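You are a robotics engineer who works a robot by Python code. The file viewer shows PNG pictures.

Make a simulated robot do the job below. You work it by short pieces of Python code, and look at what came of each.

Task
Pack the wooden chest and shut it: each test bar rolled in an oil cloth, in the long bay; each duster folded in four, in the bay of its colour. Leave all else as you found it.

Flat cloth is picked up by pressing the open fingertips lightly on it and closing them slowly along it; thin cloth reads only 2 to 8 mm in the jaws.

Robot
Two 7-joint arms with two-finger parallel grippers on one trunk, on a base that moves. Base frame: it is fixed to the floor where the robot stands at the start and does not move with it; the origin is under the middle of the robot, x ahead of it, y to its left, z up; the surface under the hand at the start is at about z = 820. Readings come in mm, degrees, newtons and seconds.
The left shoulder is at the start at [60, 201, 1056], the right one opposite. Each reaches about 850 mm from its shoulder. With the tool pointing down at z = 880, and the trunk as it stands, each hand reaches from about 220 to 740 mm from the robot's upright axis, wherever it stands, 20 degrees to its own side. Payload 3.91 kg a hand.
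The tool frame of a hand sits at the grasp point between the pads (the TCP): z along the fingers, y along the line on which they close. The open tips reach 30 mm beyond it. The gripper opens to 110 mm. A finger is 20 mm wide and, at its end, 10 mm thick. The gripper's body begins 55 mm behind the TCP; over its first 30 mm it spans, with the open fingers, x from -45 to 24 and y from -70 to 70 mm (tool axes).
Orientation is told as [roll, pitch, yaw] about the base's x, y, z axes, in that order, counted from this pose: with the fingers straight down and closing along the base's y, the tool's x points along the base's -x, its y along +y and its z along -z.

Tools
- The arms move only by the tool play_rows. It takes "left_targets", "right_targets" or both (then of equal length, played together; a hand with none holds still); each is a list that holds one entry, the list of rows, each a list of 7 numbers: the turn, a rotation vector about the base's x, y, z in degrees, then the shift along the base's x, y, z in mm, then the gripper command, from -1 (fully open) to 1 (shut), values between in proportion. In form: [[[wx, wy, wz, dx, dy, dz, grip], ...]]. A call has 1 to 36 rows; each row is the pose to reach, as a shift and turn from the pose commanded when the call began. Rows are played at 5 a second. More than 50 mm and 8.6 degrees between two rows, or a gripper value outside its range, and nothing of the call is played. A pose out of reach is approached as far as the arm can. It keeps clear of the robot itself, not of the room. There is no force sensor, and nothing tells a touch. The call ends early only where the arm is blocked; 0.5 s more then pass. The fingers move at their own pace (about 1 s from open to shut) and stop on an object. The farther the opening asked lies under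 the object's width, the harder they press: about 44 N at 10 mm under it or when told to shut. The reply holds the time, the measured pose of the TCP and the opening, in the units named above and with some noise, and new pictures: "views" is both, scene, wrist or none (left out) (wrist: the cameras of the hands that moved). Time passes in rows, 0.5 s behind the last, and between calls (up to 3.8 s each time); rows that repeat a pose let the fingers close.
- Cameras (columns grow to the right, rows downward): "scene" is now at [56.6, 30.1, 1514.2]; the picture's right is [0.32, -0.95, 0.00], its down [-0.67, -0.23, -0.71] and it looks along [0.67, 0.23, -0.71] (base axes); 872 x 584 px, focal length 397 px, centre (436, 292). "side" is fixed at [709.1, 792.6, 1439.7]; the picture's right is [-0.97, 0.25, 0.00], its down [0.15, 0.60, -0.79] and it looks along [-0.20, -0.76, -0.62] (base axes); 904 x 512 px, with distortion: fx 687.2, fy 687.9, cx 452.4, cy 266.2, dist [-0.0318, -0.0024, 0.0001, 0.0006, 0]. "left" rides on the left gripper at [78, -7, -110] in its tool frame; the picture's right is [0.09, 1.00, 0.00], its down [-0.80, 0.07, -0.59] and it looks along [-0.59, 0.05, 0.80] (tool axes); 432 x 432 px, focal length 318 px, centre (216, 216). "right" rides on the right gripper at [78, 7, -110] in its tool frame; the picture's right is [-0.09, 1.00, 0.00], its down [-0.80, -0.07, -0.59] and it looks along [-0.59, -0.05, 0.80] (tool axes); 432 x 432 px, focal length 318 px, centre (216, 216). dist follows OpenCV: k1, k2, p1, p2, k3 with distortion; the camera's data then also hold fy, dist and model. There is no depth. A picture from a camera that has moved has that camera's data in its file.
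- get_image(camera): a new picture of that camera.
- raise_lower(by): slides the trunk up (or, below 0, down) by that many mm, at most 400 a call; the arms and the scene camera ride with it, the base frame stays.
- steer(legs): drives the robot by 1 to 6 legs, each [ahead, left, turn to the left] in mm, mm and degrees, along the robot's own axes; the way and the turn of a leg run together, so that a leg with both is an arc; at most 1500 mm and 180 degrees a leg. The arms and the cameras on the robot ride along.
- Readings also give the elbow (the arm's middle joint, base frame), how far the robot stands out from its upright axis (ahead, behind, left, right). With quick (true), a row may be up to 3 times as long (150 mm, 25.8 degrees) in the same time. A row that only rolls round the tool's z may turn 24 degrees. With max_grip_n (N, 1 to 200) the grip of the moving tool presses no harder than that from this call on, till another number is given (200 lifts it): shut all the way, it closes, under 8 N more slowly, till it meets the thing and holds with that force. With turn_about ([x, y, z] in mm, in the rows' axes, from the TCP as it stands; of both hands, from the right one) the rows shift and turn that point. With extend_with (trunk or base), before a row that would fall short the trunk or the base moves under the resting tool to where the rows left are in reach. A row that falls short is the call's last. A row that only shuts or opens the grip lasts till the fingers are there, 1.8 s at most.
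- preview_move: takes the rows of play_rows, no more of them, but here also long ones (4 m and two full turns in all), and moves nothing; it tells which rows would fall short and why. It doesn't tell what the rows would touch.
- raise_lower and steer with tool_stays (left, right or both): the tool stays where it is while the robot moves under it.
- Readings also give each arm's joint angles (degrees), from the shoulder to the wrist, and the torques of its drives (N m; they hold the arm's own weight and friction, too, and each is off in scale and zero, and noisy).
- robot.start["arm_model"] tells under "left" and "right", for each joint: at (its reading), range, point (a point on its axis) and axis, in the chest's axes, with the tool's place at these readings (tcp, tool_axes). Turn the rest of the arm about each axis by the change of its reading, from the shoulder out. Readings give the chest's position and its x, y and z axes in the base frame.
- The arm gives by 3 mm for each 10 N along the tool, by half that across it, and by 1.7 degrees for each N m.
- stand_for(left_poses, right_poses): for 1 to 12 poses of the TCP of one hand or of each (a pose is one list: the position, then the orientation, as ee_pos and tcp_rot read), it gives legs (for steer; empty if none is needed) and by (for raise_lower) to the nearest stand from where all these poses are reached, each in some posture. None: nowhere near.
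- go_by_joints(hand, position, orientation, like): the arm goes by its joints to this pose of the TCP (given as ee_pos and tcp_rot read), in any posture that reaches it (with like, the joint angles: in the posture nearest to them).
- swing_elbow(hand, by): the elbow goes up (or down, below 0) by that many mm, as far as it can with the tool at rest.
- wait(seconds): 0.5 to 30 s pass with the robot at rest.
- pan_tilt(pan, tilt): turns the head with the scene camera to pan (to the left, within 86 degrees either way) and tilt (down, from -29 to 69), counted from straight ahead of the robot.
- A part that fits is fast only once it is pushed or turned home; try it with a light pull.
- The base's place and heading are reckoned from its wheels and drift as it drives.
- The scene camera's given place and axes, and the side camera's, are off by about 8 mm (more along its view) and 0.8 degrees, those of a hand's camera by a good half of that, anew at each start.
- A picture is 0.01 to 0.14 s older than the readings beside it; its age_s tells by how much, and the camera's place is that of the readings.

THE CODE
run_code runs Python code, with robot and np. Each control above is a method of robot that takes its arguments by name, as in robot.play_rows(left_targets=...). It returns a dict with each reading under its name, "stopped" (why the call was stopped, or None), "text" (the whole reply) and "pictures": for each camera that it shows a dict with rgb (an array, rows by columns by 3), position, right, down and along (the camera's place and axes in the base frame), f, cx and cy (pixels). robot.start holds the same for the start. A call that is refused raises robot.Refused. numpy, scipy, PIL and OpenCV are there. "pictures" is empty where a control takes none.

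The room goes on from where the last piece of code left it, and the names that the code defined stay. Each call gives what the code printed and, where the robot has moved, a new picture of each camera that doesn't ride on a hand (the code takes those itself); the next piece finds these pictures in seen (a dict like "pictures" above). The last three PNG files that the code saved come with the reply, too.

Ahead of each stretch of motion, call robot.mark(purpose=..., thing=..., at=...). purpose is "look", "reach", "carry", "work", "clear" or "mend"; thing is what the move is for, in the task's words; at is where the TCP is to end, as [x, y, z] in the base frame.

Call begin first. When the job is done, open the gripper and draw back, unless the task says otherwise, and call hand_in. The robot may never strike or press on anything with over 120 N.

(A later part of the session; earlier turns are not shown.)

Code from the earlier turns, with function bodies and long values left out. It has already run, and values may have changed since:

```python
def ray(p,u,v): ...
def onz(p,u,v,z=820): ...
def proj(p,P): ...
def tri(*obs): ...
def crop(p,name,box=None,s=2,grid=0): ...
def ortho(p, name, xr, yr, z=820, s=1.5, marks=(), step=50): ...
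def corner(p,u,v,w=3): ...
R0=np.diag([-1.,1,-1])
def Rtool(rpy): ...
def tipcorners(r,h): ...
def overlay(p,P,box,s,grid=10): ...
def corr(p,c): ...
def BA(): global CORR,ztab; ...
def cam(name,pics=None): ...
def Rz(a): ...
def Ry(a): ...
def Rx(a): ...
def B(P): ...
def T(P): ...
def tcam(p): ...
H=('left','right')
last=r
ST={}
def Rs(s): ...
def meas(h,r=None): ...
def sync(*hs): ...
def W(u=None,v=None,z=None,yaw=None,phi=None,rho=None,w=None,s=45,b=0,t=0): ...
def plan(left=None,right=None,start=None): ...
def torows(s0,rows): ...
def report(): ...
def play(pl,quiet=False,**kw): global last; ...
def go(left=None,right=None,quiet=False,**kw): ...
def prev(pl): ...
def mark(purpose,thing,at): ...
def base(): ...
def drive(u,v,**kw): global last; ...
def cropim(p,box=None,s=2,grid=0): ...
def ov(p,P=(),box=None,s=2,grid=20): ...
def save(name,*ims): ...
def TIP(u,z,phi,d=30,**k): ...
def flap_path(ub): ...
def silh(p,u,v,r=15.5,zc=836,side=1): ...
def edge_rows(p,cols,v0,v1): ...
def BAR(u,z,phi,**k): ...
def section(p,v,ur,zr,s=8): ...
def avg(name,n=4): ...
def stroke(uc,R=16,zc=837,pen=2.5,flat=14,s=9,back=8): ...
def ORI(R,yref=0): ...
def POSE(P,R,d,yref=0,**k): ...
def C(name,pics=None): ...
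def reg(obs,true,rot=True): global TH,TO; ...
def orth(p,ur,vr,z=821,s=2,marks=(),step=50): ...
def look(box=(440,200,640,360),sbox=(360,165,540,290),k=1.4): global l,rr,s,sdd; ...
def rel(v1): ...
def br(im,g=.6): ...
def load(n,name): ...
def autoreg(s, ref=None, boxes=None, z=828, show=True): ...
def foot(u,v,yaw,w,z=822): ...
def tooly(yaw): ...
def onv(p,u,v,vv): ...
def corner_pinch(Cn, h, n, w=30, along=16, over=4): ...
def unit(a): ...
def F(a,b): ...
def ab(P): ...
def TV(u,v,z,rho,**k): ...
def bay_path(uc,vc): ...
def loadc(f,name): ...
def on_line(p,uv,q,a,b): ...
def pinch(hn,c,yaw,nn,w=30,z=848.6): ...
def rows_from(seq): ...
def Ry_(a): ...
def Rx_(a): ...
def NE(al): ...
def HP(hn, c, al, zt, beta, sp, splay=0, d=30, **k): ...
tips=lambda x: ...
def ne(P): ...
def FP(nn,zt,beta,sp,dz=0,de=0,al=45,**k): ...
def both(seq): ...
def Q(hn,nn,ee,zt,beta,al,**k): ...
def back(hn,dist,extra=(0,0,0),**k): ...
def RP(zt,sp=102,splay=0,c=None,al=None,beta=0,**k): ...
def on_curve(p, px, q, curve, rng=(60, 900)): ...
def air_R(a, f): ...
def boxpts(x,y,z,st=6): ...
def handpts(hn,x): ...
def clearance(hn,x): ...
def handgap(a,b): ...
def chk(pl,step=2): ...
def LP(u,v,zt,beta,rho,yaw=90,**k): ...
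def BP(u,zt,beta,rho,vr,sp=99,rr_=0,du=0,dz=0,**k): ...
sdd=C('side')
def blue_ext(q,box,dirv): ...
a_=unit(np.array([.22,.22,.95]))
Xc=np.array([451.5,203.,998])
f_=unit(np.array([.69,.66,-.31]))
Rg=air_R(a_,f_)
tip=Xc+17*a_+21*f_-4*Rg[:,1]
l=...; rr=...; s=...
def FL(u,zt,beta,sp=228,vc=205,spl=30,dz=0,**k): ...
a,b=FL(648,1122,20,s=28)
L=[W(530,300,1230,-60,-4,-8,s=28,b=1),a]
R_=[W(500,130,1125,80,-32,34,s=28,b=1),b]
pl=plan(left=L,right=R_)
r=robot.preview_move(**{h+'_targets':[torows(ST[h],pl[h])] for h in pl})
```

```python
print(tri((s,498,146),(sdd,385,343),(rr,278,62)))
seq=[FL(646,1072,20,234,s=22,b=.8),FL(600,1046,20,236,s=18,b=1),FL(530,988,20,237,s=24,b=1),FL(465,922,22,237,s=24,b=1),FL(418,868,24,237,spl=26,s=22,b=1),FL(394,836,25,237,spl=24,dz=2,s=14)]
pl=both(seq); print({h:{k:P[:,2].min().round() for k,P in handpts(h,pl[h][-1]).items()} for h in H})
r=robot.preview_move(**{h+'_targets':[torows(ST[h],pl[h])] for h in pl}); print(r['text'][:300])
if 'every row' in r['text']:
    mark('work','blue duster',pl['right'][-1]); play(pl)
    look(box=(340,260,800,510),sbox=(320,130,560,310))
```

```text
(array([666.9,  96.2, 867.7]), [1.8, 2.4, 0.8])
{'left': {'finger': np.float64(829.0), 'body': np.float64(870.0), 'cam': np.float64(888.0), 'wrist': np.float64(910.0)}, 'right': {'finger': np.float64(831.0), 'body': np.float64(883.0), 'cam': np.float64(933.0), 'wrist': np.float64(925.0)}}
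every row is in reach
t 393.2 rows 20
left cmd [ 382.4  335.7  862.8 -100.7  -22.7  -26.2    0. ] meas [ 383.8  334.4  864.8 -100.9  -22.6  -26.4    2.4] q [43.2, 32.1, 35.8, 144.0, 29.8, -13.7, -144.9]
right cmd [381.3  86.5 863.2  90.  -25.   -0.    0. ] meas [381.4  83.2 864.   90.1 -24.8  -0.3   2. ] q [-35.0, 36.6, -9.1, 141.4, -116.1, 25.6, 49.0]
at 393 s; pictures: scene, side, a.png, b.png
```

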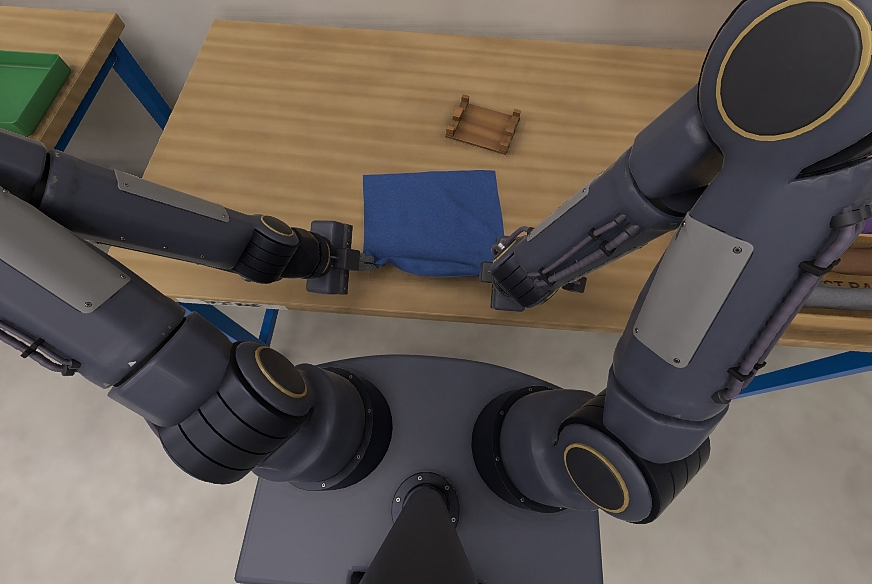

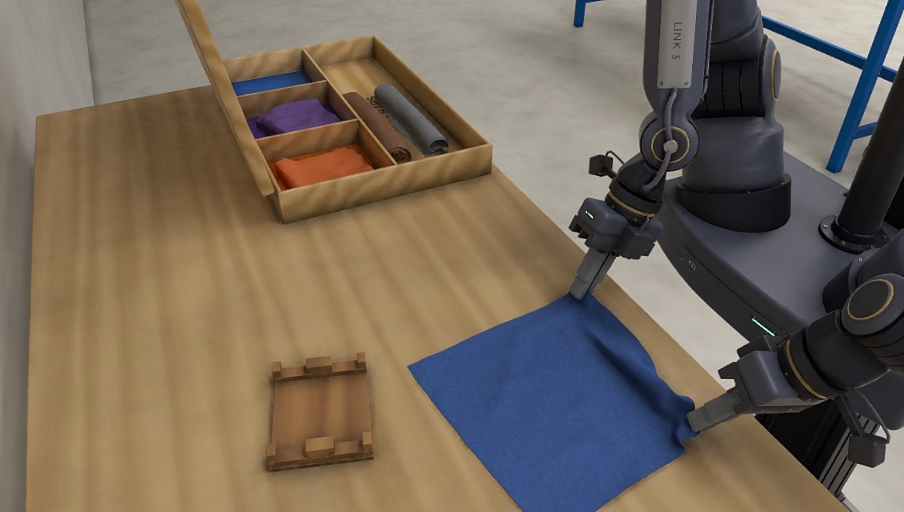

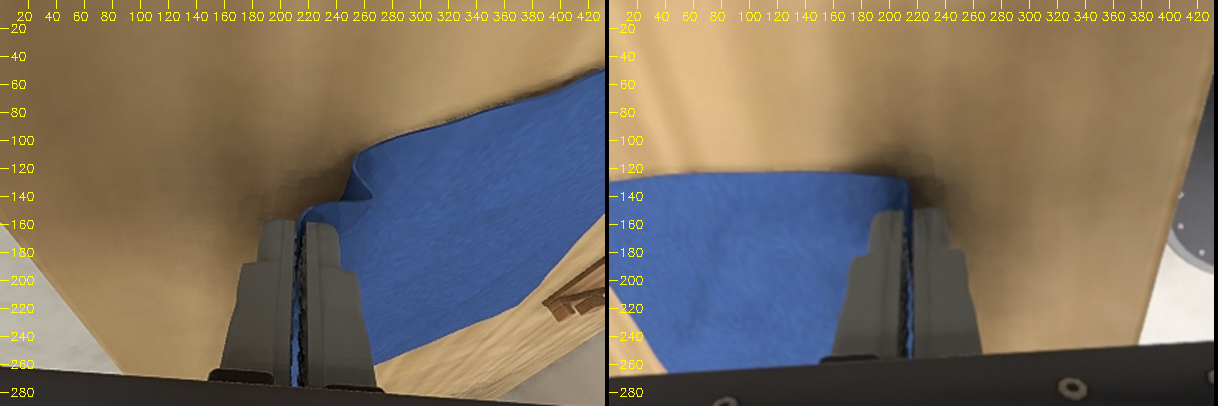

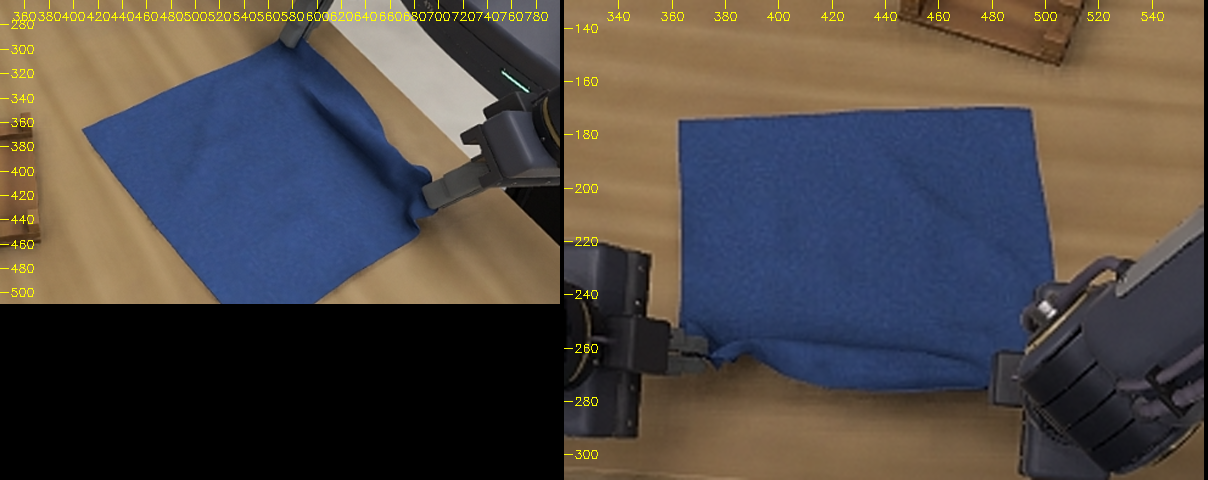

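```python
xl=ST['left']
L=[W(xl[0]-14,xl[1]+7,xl[2]-1,s=9),W(w=18,t=3),W(xl[0]-32,xl[1]+26,xl[2]+38,s=18,b=1),W(400,300,960,-60,-8,-10,42,s=30,b=1),W(402,212,925,5,0,0,42,s=30)]
R_=[W(),W(w=18,t=3),back('right',42,(-4,0,0),s=18,b=1),W(420,40,980,90,-12,15,50,s=30,b=1),W(470,-20,1080,90,0,45,70,s=30)]
pl=plan(left=L,right=R_)
r=robot.preview_move(**{h+'_targets':[torows(ST[h],pl[h])] for h in pl}); print(r['text'][:400])
if 'every row' in r['text']:
    mark('clear','blue duster',pl['left'][-1]); play(pl)
    look(box=(380,260,800,510),sbox=(320,130,560,310))
```

```text
every row is in reach
t 400.5 rows 22
left cmd [402. 212. 925.   5.   0.   0.  42.] meas [400.6 210.2 926.7   4.7   0.1  -0.2  42.4] q [-65.6, 41.9, -42.5, 115.3, 14.2, 42.4, 22.4]
right cmd [ 470.  -20. 1080.   90.    0.   45.   70.] meas [ 470.   -20.5 1083.9   90.1    0.1   45.    69.6] q [16.7, 14.5, 6.1, 97.0, 23.7, 75.0, -108.7]
at 400 s; pictures: scene, side, a.png, b.png
```

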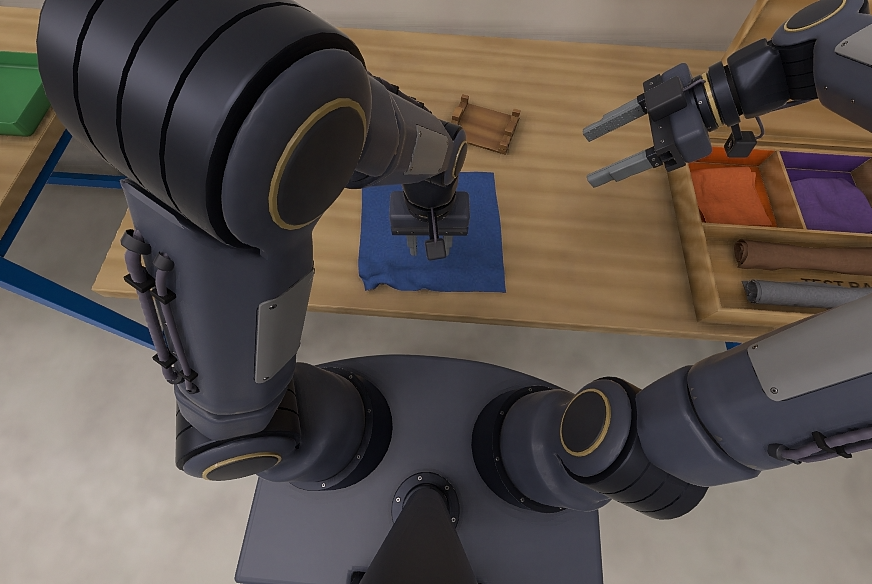

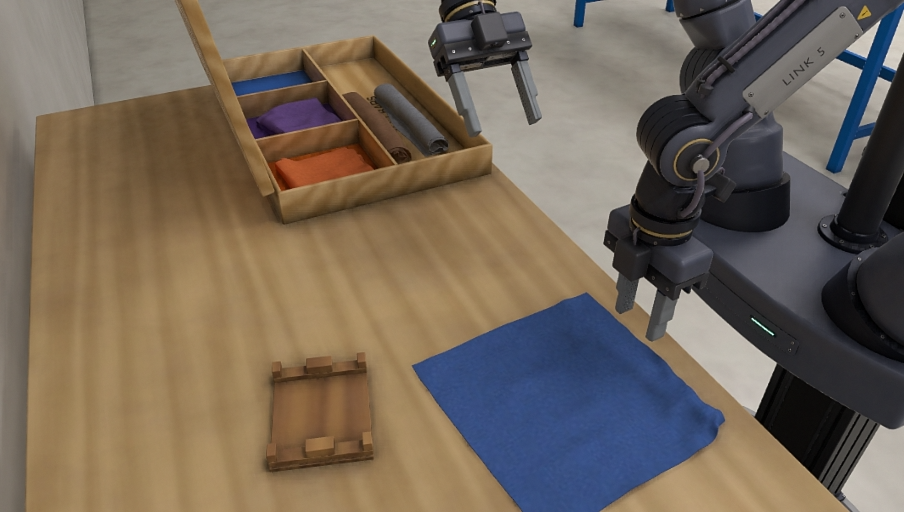

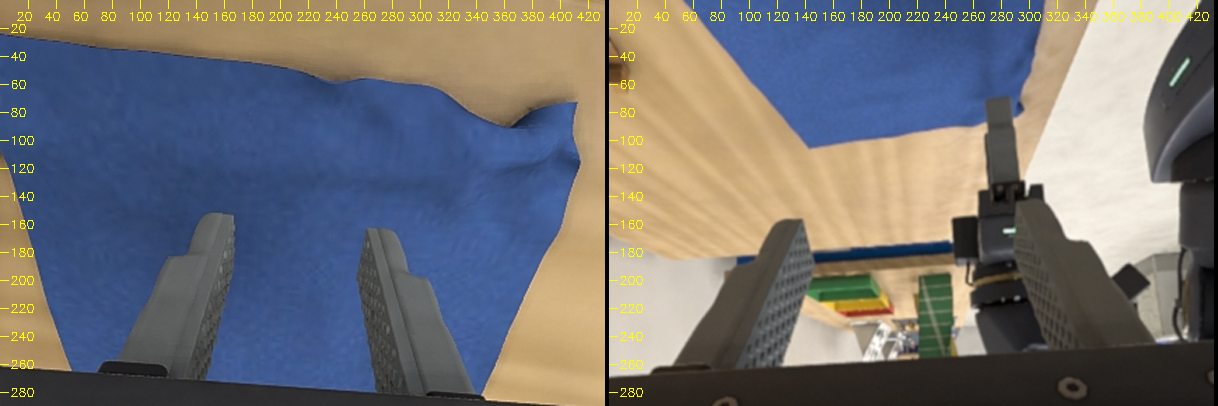

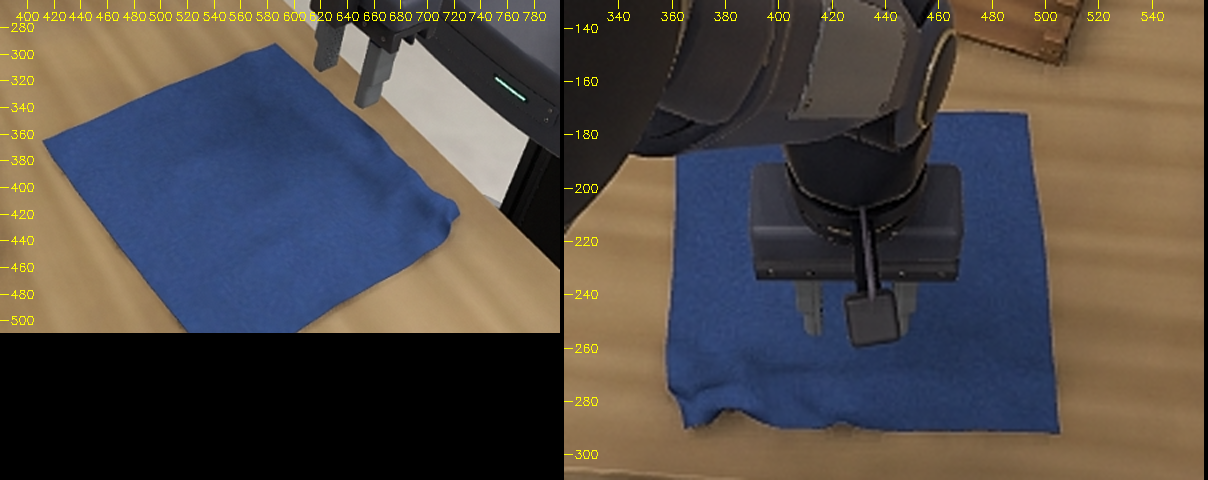

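```python
NR=np.mean([onz(s,505.5,292,821),onz(sdd,587,293,821)],0); FR=np.mean([onz(s,493.3,172,821),onz(sdd,412,365.5,821)],0)
print(onz(s,505.5,292,821),onz(sdd,587,293,821),FR,np.linalg.norm(FR-NR))
nb=unit(FR-NR); eb=np.array([-nb[1],nb[0],0]); print(np.degrees(np.arctan2(nb[1],nb[0])))
def ce(P): return np.array([(P-NR)@nb,(P-NR)@eb]).round(1)
for px in [(361.5,195),(360,225),(358,260)]: print('left hem s',ce(onz(s,*px,821)))
for px in [(348,275),(375,215),(400,165)]: print('left hem l',ce(onz(l,*px,821)))
for px in [(1,108),(25,185),(50,260)]: print('right hem l',ce(onz(l,*px,821)))
for px in [(1,24),(100,38),(200,49),(270,56)]: print('near hem l',ce(onz(l,*px,821)))
print(ce(tri((l,412,73),(s,365,290))[0]))
```

```text
[366.9  70.  821. ] [367.6  70.6 821. ] [638.   97.9 821. ] 272.10168010203085
5.830572157902544
left hem s [216.6 271.3]
left hem s [145.7 270.6]
left hem s [ 69.  270.4]
left hem l [183.6 273. ]
left hem l [114.1 272.8]
left hem l [ 69.1 274.5]
right hem l [48.4 -1.7]
right hem l [106.8  -2.4]
right hem l [185.7  -2. ]
near hem l [-0.1 13.8]
near hem l [ 2.9 68.9]
near hem l [  4.4 126.8]
near hem l [  5.1 168.4]
[  7.2 254.5]
at 400 s; pictures: none, as the robot has not moved
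```

```python
cp=NR+23*nb+135.6*eb; print(cp)
mark('reach','blue duster',[*cp[:2],848.8])
go(left=[W(*cp[:2],872,5,0,0,42,s=22,b=.8),W(z=855,s=12),W(z=848.8,t=2)])
l=C('left'); a1=br(ov(l,[],(60,60,380,260),2.4),1.4)
mark('work','blue duster',ST['left'])
go(left=[W(w=0,t=7),W(t=2)])
l=C('left'); save('a.png',a1,br(ov(l,[],(60,60,380,260),2.4),1.4))
```

```text
[376.4 207.5 821. ]
t 402.1 rows 7
left cmd [376.4 207.5 848.8   5.    0.    0.   42. ] meas [374.7 206.5 852.2   4.7  -0.   -0.1  42.4] q [-59.6, 50.3, -33.8, 120.8, 19.8, 27.3, 20.1]
right cmd [ 470.  -20. 1080.   90.    0.   45.   70.] meas [ 469.8  -20.7 1084.1   90.1    0.1   45.    69.6] q [16.7, 14.4, 6.1, 97.1, 23.7, 75.0, -108.7]
t 410.5 rows 9
left cmd [376.4 207.5 848.8   5.    0.    0.    0. ] meas [374.7 206.  852.1   4.6   0.    0.1   2.4] q [-59.9, 50.5, -34.0, 120.6, 19.7, 27.5, 20.4]
right cmd [ 470.  -20. 1080.   90.    0.   45.   70.] meas [ 470.   -20.6 1083.9   90.1    0.1   45.    69.6] q [16.7, 14.5, 6.1, 97.0, 23.7, 75.0, -108.7]
at 411 s; pictures: scene, side, a.png
```

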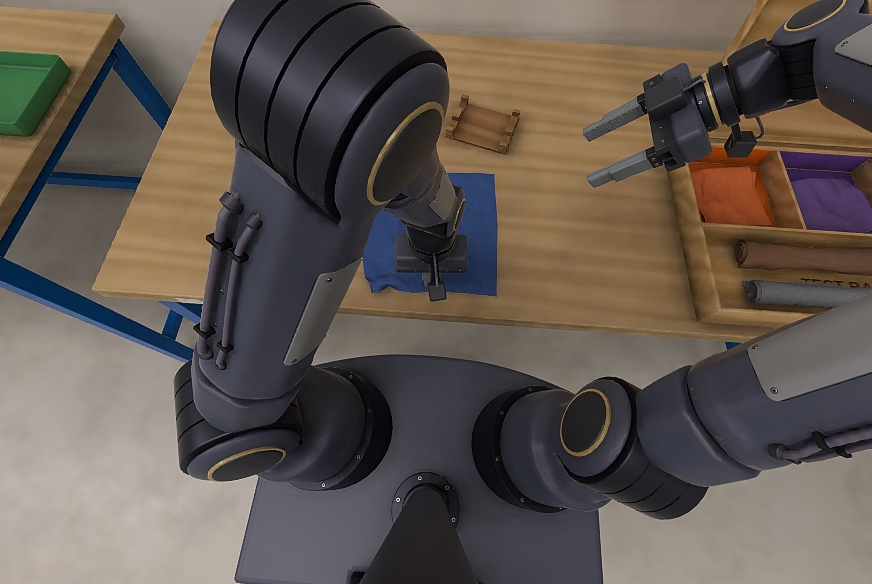

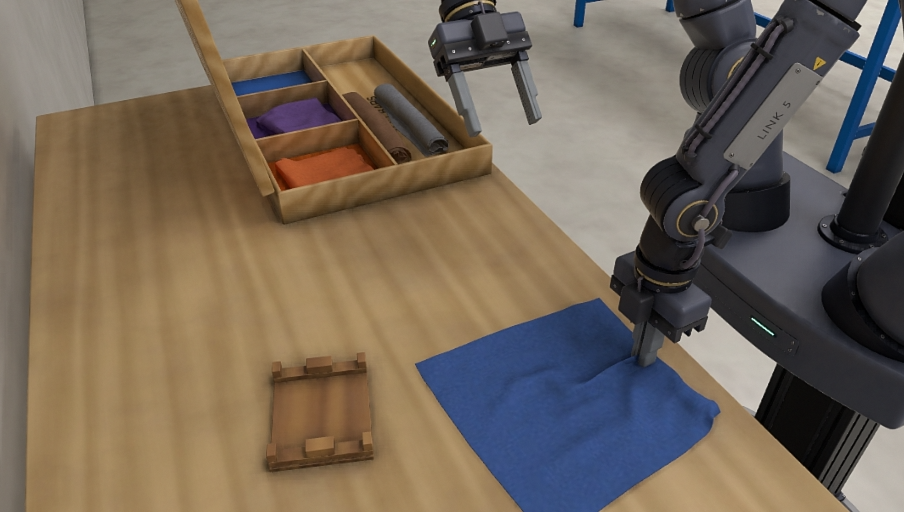

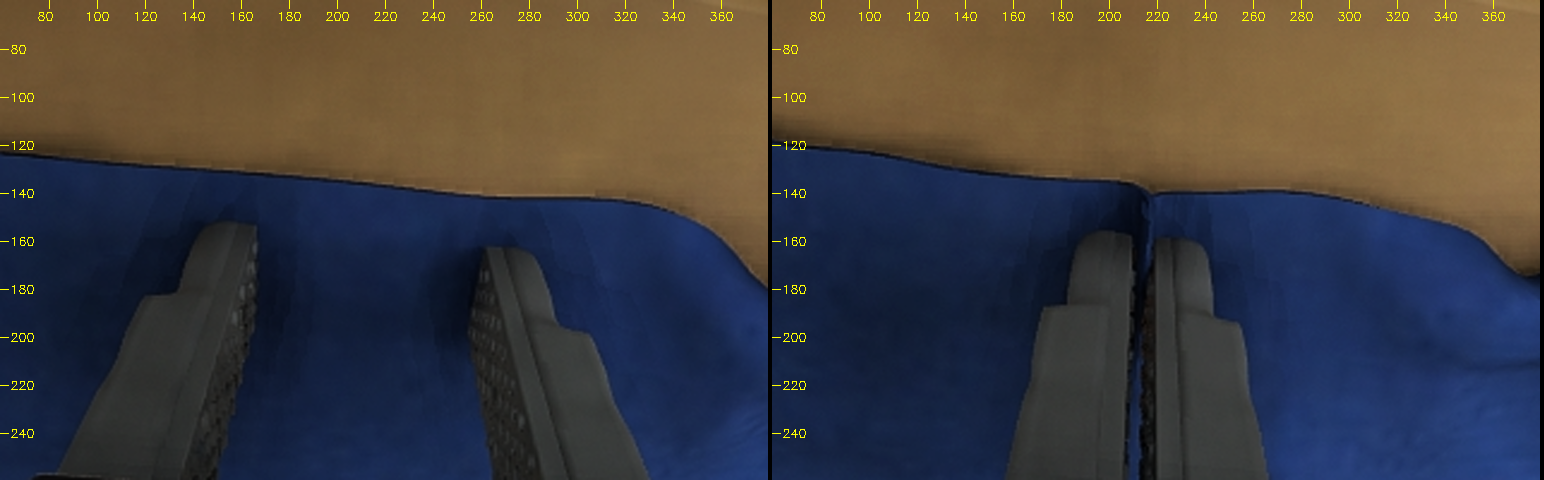

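```python
def KP(u,v,zt,yaw,tilt,**k): return POSE([u,v,zt],Rz(yaw)@Ry_(tilt)@R0,30,yaw,**k)
L=[KP(392,209,890,5,10,s=20,b=1),KP(440,214,1010,8,28,s=26,b=1),KP(485,225,1110,25,38,s=28,b=1),KP(505,250,1155,90,42,s=28)]
pl=plan(left=L)
r=robot.preview_move(left_targets=[torows(ST['left'],pl['left'])]); print(r['text'][:400])
if 'every row' in r['text']:
    mark('work','blue duster',pl['left'][-1]); play(pl)
    look(box=(480,100,740,420),sbox=(340,30,560,250))
```

```text
every row is in reach
t 415.5 rows 22
left cmd [ 505.   270.1 1177.3   90.     0.   -42.     0. ] meas [ 504.1  269.3 1178.3   90.    -0.1  -41.8    2.4] q [-49.9, 24.1, -55.8, 83.8, 41.8, 85.1, 81.6]
right cmd [ 470.  -20. 1080.   90.    0.   45.   70.] meas [ 470.1  -20.1 1083.9   90.1    0.1   45.    69.6] q [16.8, 14.5, 6.1, 97.1, 23.7, 75.0, -108.7]
at 416 s; pictures: scene, side, a.png, b.png
```

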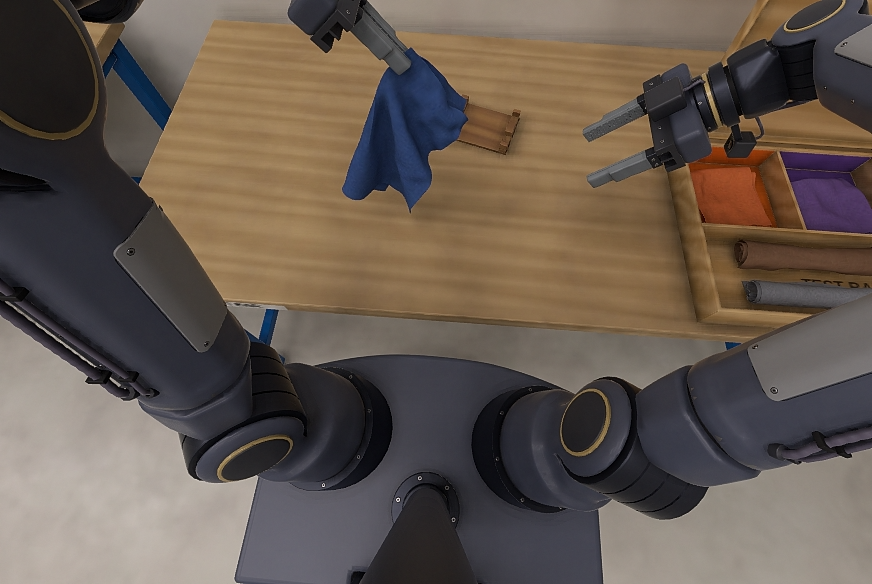

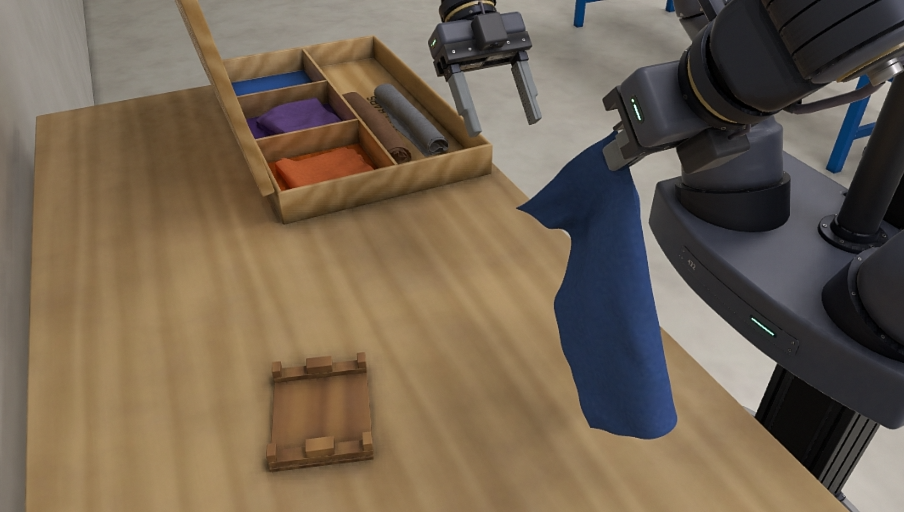

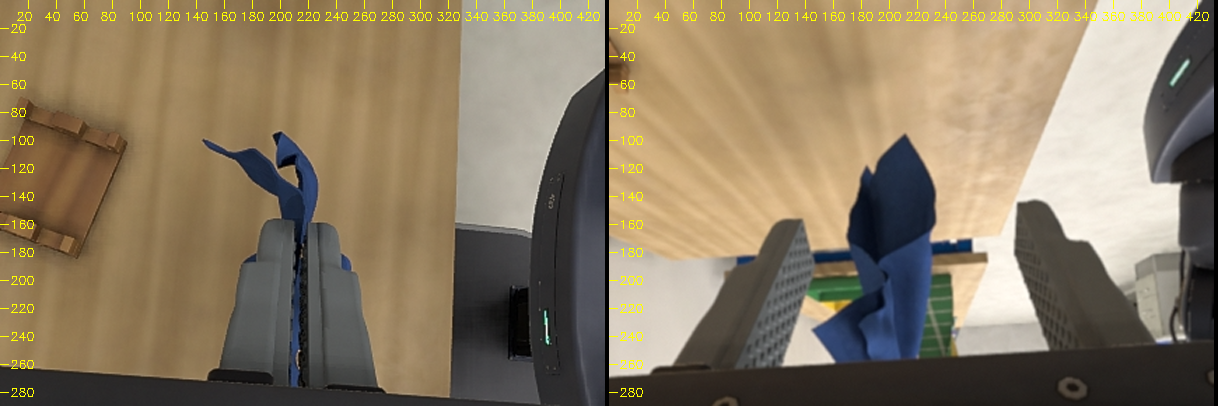

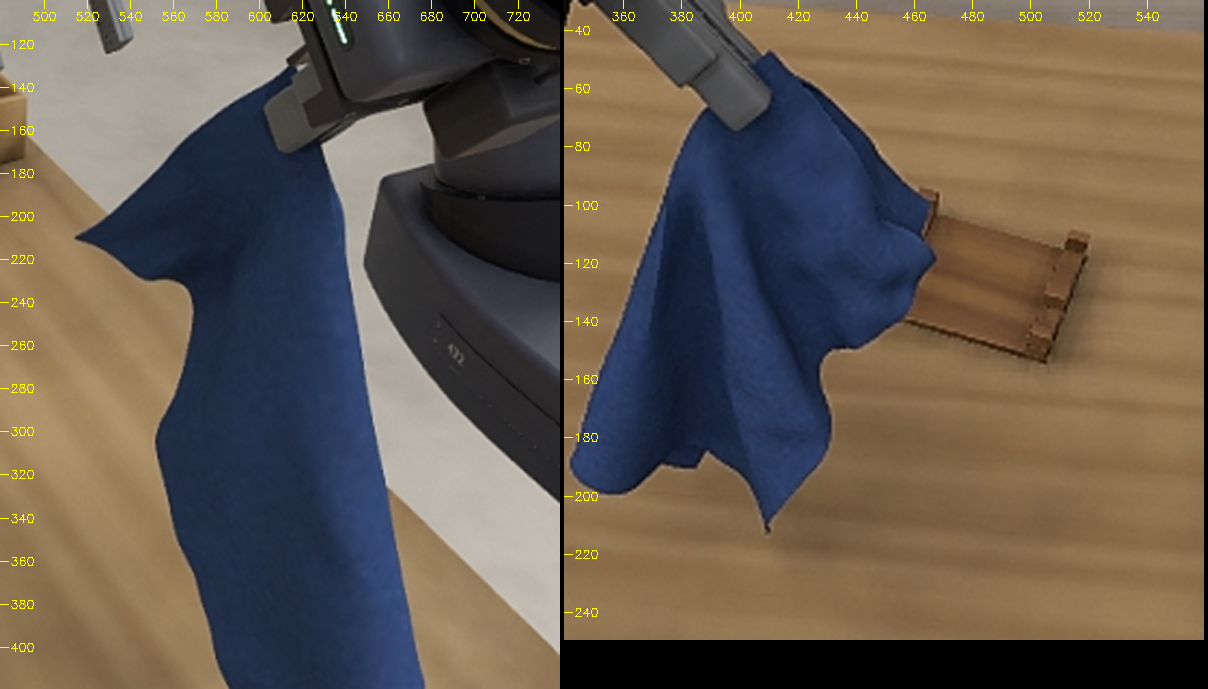

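```python
s=C('scene');rr=C('right');l=C('left');sdd=C('side')
save('a.png',br(ov(rr,[],(130,150,250,270),6),1.5),br(ov(s,[],(400,40,490,160),6),1.5))
save('b.png',br(ov(l,[],(130,80,240,170),7),1.3),br(ov(sdd,[],(500,120,640,260),5),1.4))
```

```text
at 419 s; pictures: a.png, b.png
```

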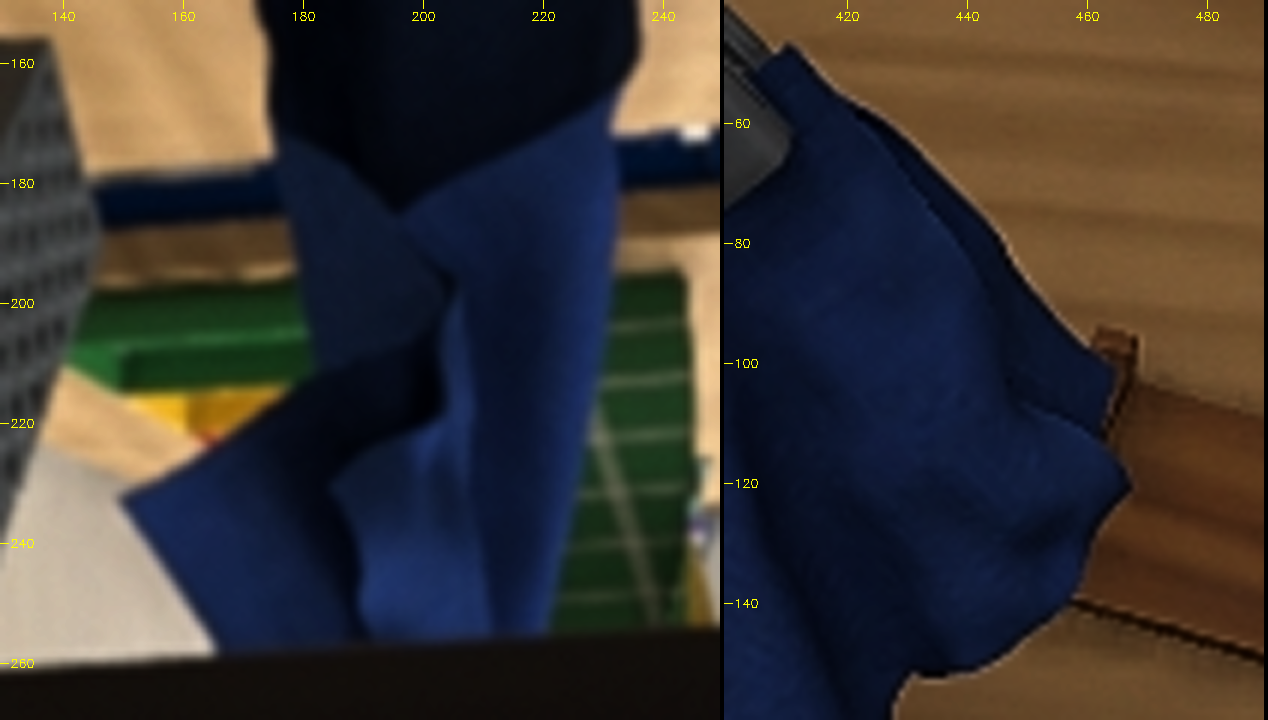

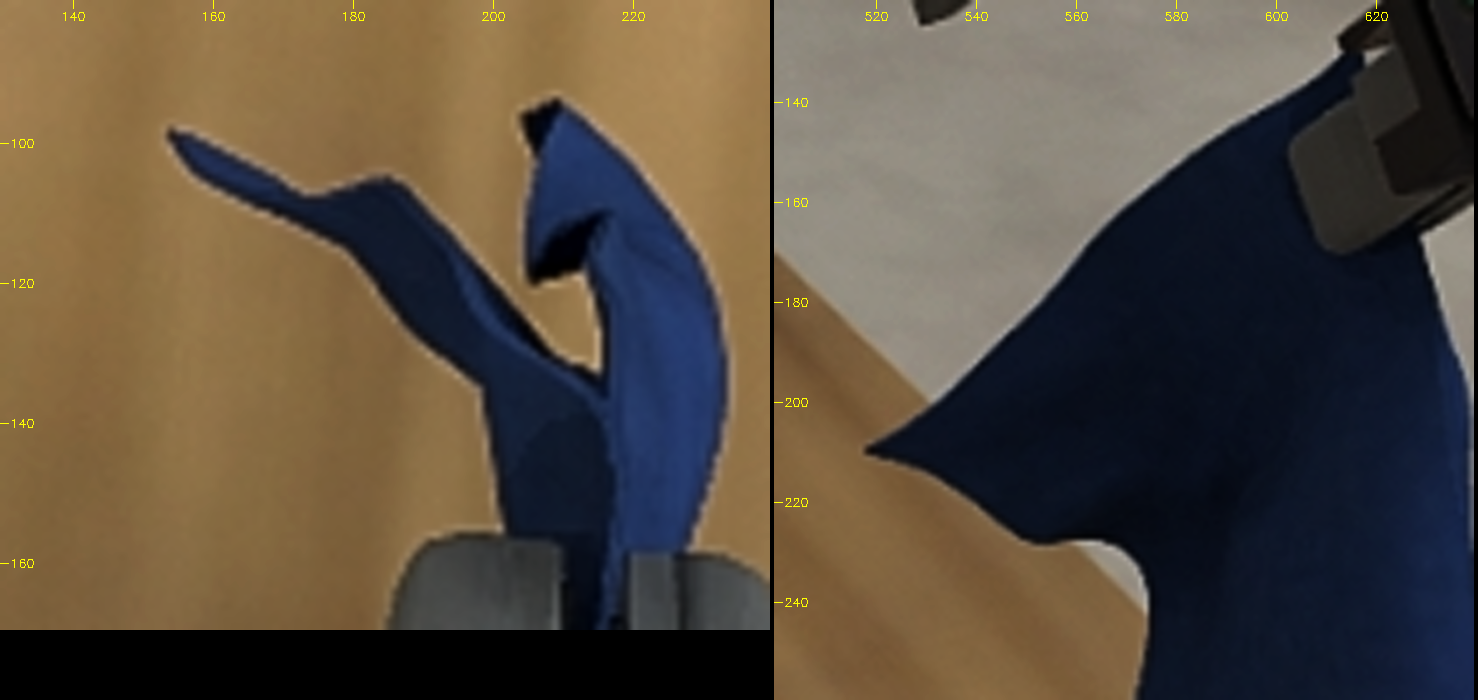

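```python
F1,res=tri((s,464.5,101),(l,153.5,98),(rr,149.5,232.5),(sdd,517.5,209.5)); print('far',F1,res)
N1,res=tri((s,467,120.5),(l,204,96),(rr,184.5,230.5)); print('near',N1,res)
K=tri((s,410,47),(sdd,617,130)); print('K1',K, np.linalg.norm(K[0]-F1),np.linalg.norm(K[0]-N1))
fh=[(464.5,101),(453,90),(445,78),(432,64),(421,57)]
for px in [(532,200),(555,178),(572,159),(595,143)]: print('far hem',on_curve(sdd,px,s,fh,(400,1000)))
fs=[(149.5,232.5),(165,224),(182,212),(200,205)]
for px in [(533,215),(550,228),(568,229)]: print('far side hem',on_curve(sdd,px,rr,fs,(400,1000)))
ns=[(184.5,230.5),(190,224),(203,219),(203,205),(206,196),(196,185)]
for px in [(461,128),(457,139),(445,150),(431,152)]: print('near side hem',on_curve(s,px,rr,ns,(400,900)))
nh=[(204,96),(209,94),(205,108),(205,119),(216,110),(217,135)]
for px in [(460,112),(448,106),(443,88),(433,72)]: print('near hem',on_curve(s,px,l,nh,(400,900)))
```

```text
far [ 549.5  175.  1069.3] [0.3, 0.5, 0.7, 1.1]
near [ 512.   170.  1069.5] [0.2, 0.8, 0.6]
K1 (array([ 502.7,  244.3, 1177. ]), [0.1, 0.1]) 136.37844345047603 130.99118538235777
far hem (array([ 550.,  200., 1096.]), np.float64(0.0))
far hem (array([ 538.,  215., 1124.]), np.float64(0.0))
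far hem (array([ 514.,  204., 1132.]), np.float64(0.0))
far hem (array([ 509.,  226., 1158.]), np.float64(0.0))
far side hem (array([ 532.,  176., 1060.]), np.float64(0.3))
far side hem (array([ 519.,  188., 1048.]), np.float64(0.1))
far side hem (array([ 498.,  188., 1041.]), np.float64(0.2))
near side hem (array([ 506.,  177., 1062.]), np.float64(0.4))
near side hem (array([ 494.,  182., 1052.]), np.float64(0.2))
near side hem (array([ 492.,  198., 1032.]), np.float64(0.4))
near side hem (array([ 496.,  219., 1021.]), np.float64(0.1))
near hem (array([ 508.,  181., 1087.]), np.float64(0.2))
near hem (array([ 502.,  197., 1101.]), np.float64(0.2))
near hem (array([ 509.,  205., 1122.]), np.float64(0.5))
near hem (array([ 509.,  218., 1143.]), np.float64(0.1))
at 419 s; pictures: none, as the robot has not moved
```

```python
Xc=np.array([511,167.,1065]); a_=unit(np.array([0,.57,.82])); f_=unit(np.array([0,.82,-.57]))
Rg=air_R(a_,f_); tip=Xc+18*a_+23*f_; off=np.array([12.,0,0])
pl=plan(right=[POSE(tip+off-60*f_,Rg,30,90,w=82,s=35,b=1),POSE(tip+off,Rg,30,90,s=16)])
r=robot.preview_move(right_targets=[torows(ST['right'],pl['right'])]); print(r['text'][:300]); print(handgap(ST['left'],pl['right'][-1]))
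if 'every row' in r['text']:
    mark('reach','blue duster',pl['right'][-1]); play(pl)
    s=C('scene');rr=C('right');l=C('left')
    save('a.png',br(ov(rr,[],(60,40,370,280),3),1.5),br(ov(s,[],(400,40,540,180),5),1.5))
    save('b.png',br(ov(l,[],(80,0,330,200),4),1.3))
```

```text
every row is in reach
91
t 421.4 rows 9
left cmd [ 505.   270.1 1177.3   90.     0.   -42.     0. ] meas [ 504.1  269.7 1178.3   89.9    0.   -41.9    2.4] q [-49.9, 24.1, -55.8, 83.7, 41.8, 85.2, 81.6]
right cmd [ 523.   171.5 1083.8   90.     0.    55.2   82. ] meas [ 522.8  172.3 1085.1   90.2    0.1   54.9   81. ] q [-0.4, 28.8, 13.4, 93.7, 34.0, 55.9, -97.6]
at 421 s; pictures: scene, side, a.png, b.png
```

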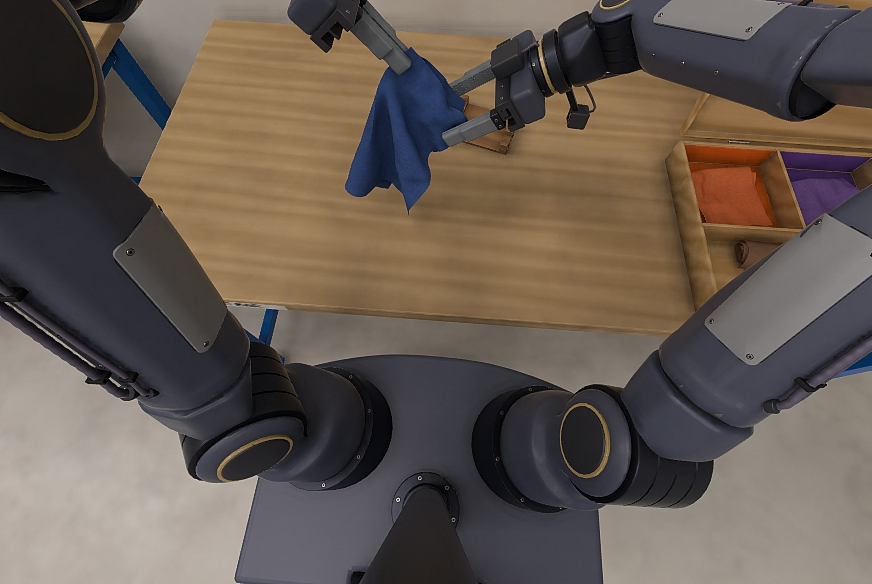

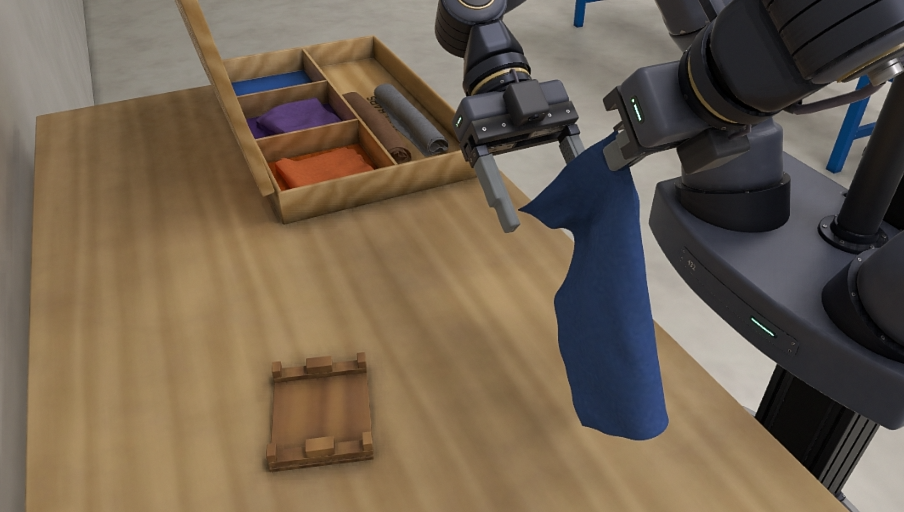

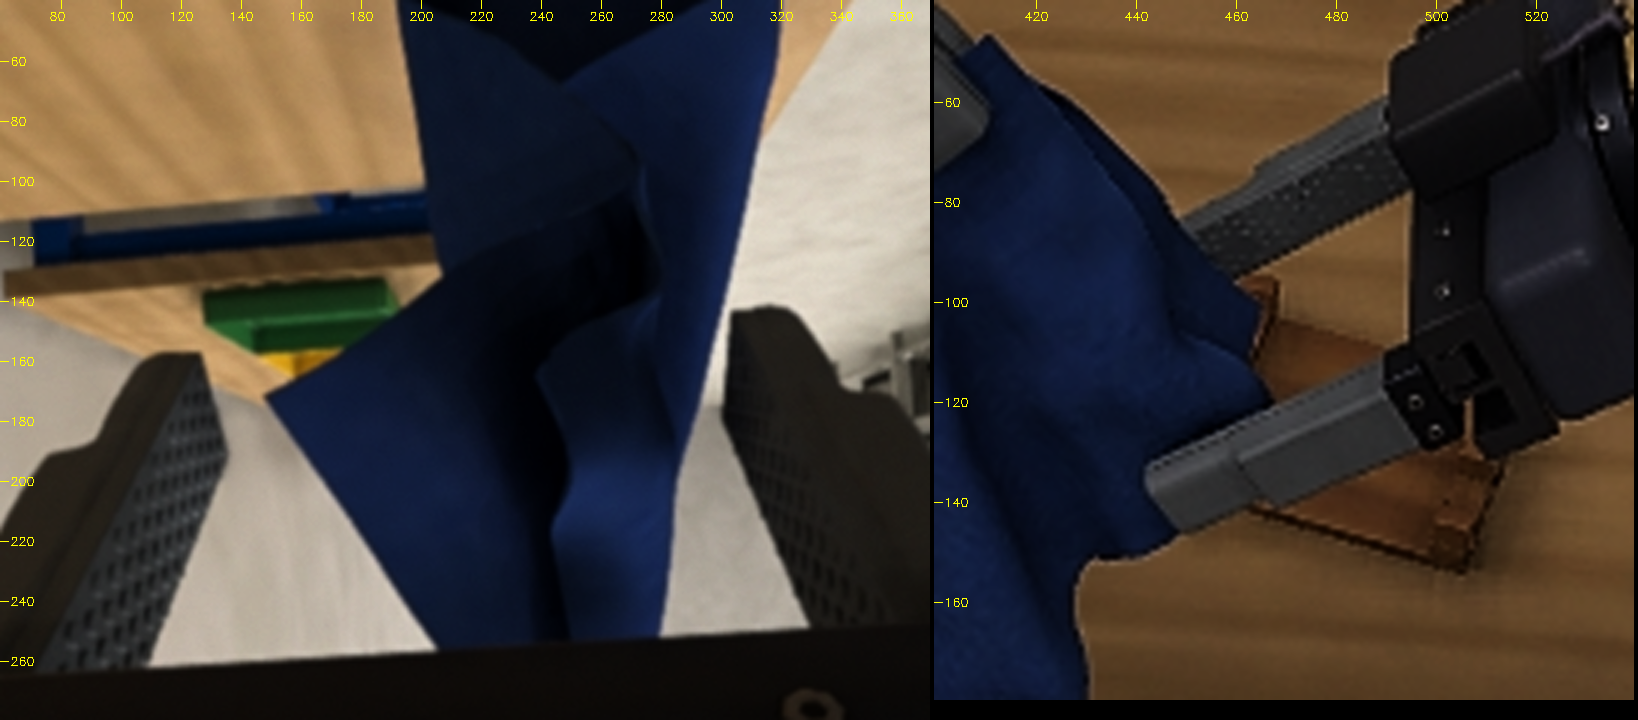

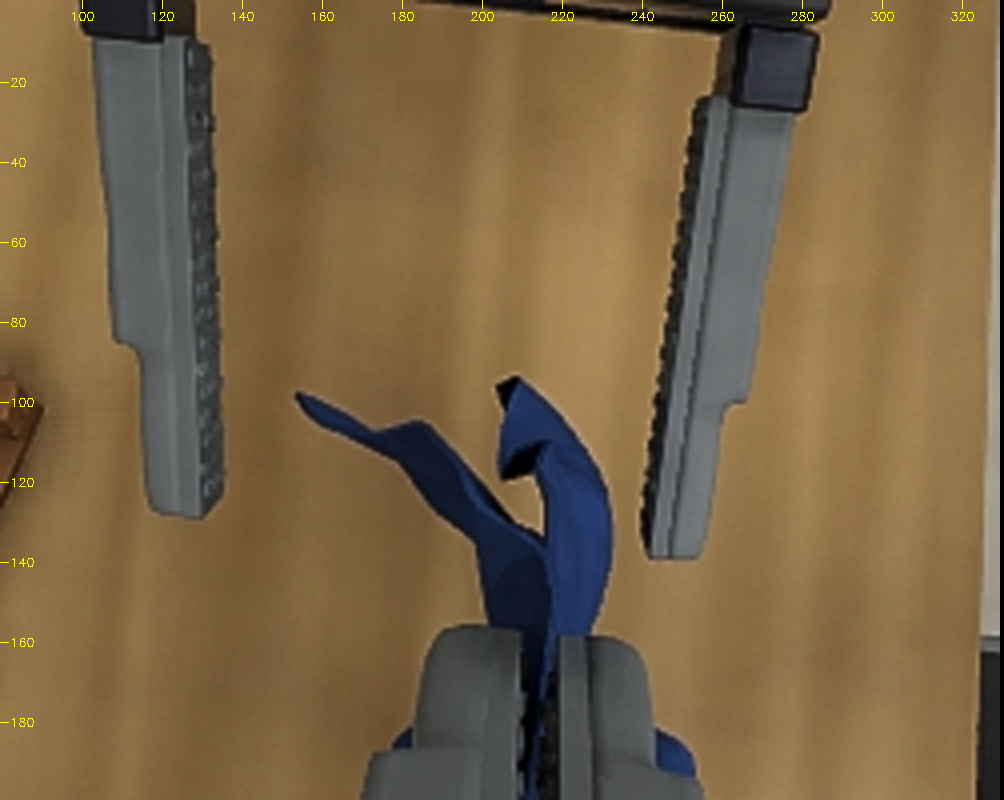

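```python
go(right=[POSE(tip-3*f_+np.array([1.,0,0]),Rg,30,90,w=0,t=9),W(t=2)])
rr=C('right'); a1=br(ov(rr,[],(130,80,300,270),4),1.6)
L=[LP(500,235,1156,0,-58,s=25,b=1),LP(490,222,1158,0,-74,s=25)]
R_=[LP(501,152,1112,0,27,s=25,b=1),LP(490,122,1155,0,0,s=25)]
pl=plan(left=L,right=R_); print([round(np.linalg.norm(tips(a)-tips(b))) for a,b in zip(pl['left'],pl['right'])], np.linalg.norm(tips(ST['left'])-tips(ST['right'])))
r=robot.preview_move(**{h+'_targets':[torows(ST[h],pl[h])] for h in pl}); print(r['text'][:300])
save('a.png',a1)
```

```text
t 423.7 rows 11
left cmd [ 505.   270.1 1177.3   90.     0.   -42.     0. ] meas [ 504.   269.6 1178.3   89.9    0.   -41.9    2.4] q [-49.9, 24.1, -55.8, 83.7, 41.8, 85.2, 81.6]
right cmd [ 512.   169.1 1085.5   90.     0.    55.2    0. ] meas [ 511.3  168.5 1086.6   90.1   -0.    55.     3.3] q [0.4, 26.9, 13.8, 96.2, 34.8, 55.5, -98.5]
[98, 95, 93, 93, 94, 96, 100] 103.5607803719085
every row is in reach
at 424 s; pictures: scene, side, a.png
```

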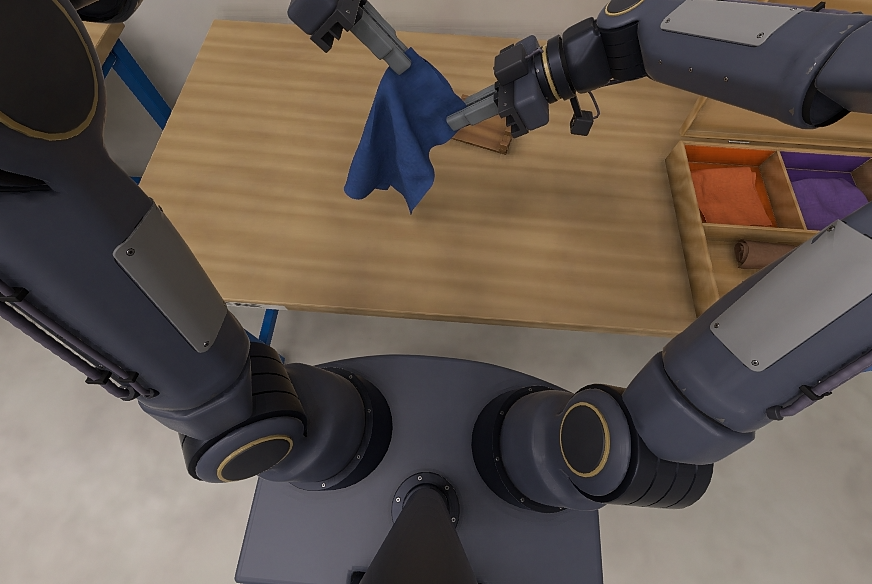

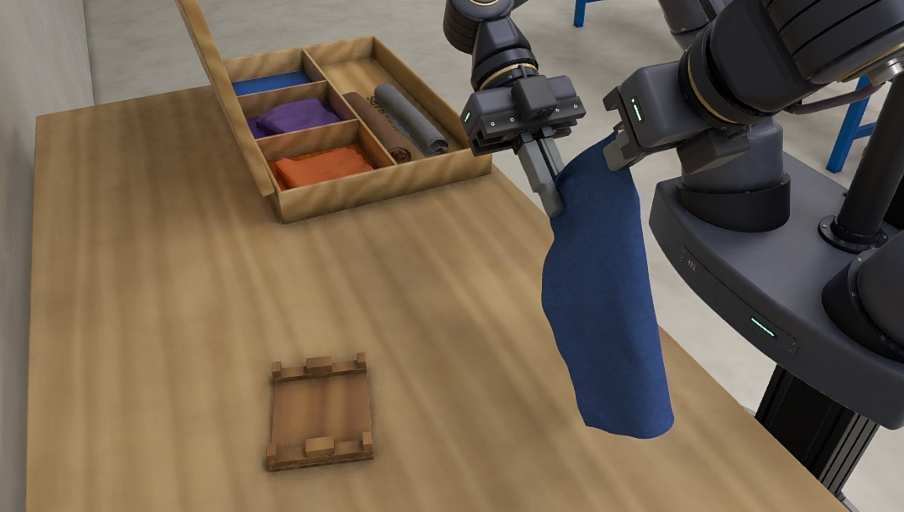

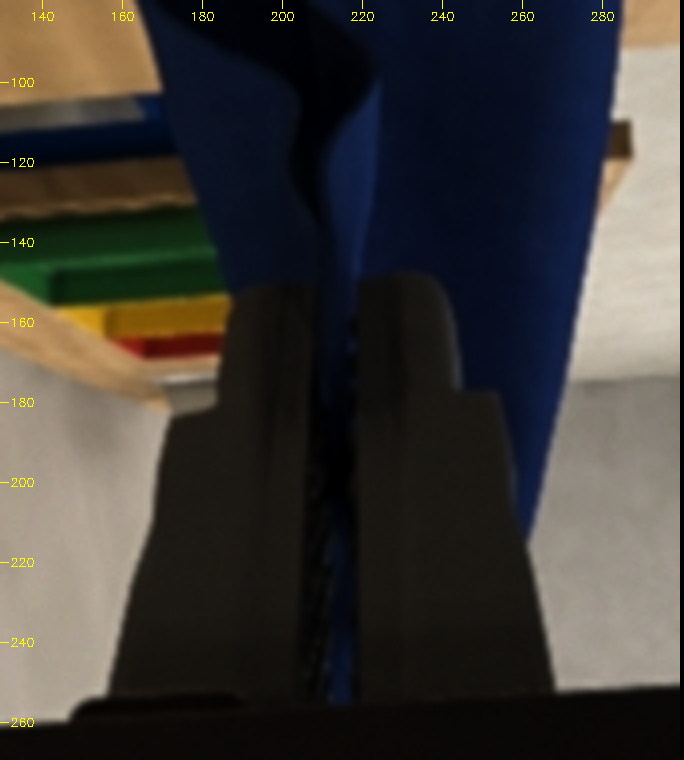

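```python
L=[LP(497,205,1156,0,-58,s=25,b=1),LP(485,161,1158,0,-74,s=25)]
R_=[LP(499,121,1112,0,27,s=25,b=1),LP(485,60,1155,0,0,s=25)]
pl=plan(left=L,right=R_); print([round(np.linalg.norm(tips(a)-tips(b))) for a,b in zip(pl['left'],pl['right'])])
mark('work','blue duster',pl['right'][-1]); play(pl)
look(box=(440,40,700,340),sbox=(420,40,600,240))
```

```text
[98, 95, 94, 94, 95, 97, 101]
t 425.8 rows 7
left cmd [ 485.   189.8 1166.3   90.     0.   -74.     0. ] meas [ 485.   189.7 1169.    90.1   -0.1  -73.8    2.4] q [-42.4, 25.0, -44.4, 100.5, 73.6, 80.3, 62.9]
right cmd [ 485.   60. 1185.   90.    0.   -0.    0.] meas [ 484.    59.3 1185.    89.9   -0.2   -0.1    3.3] q [-24.6, 19.3, 3.0, 76.3, -19.0, 93.6, -62.4]
at 426 s; pictures: scene, side, a.png, b.png
```

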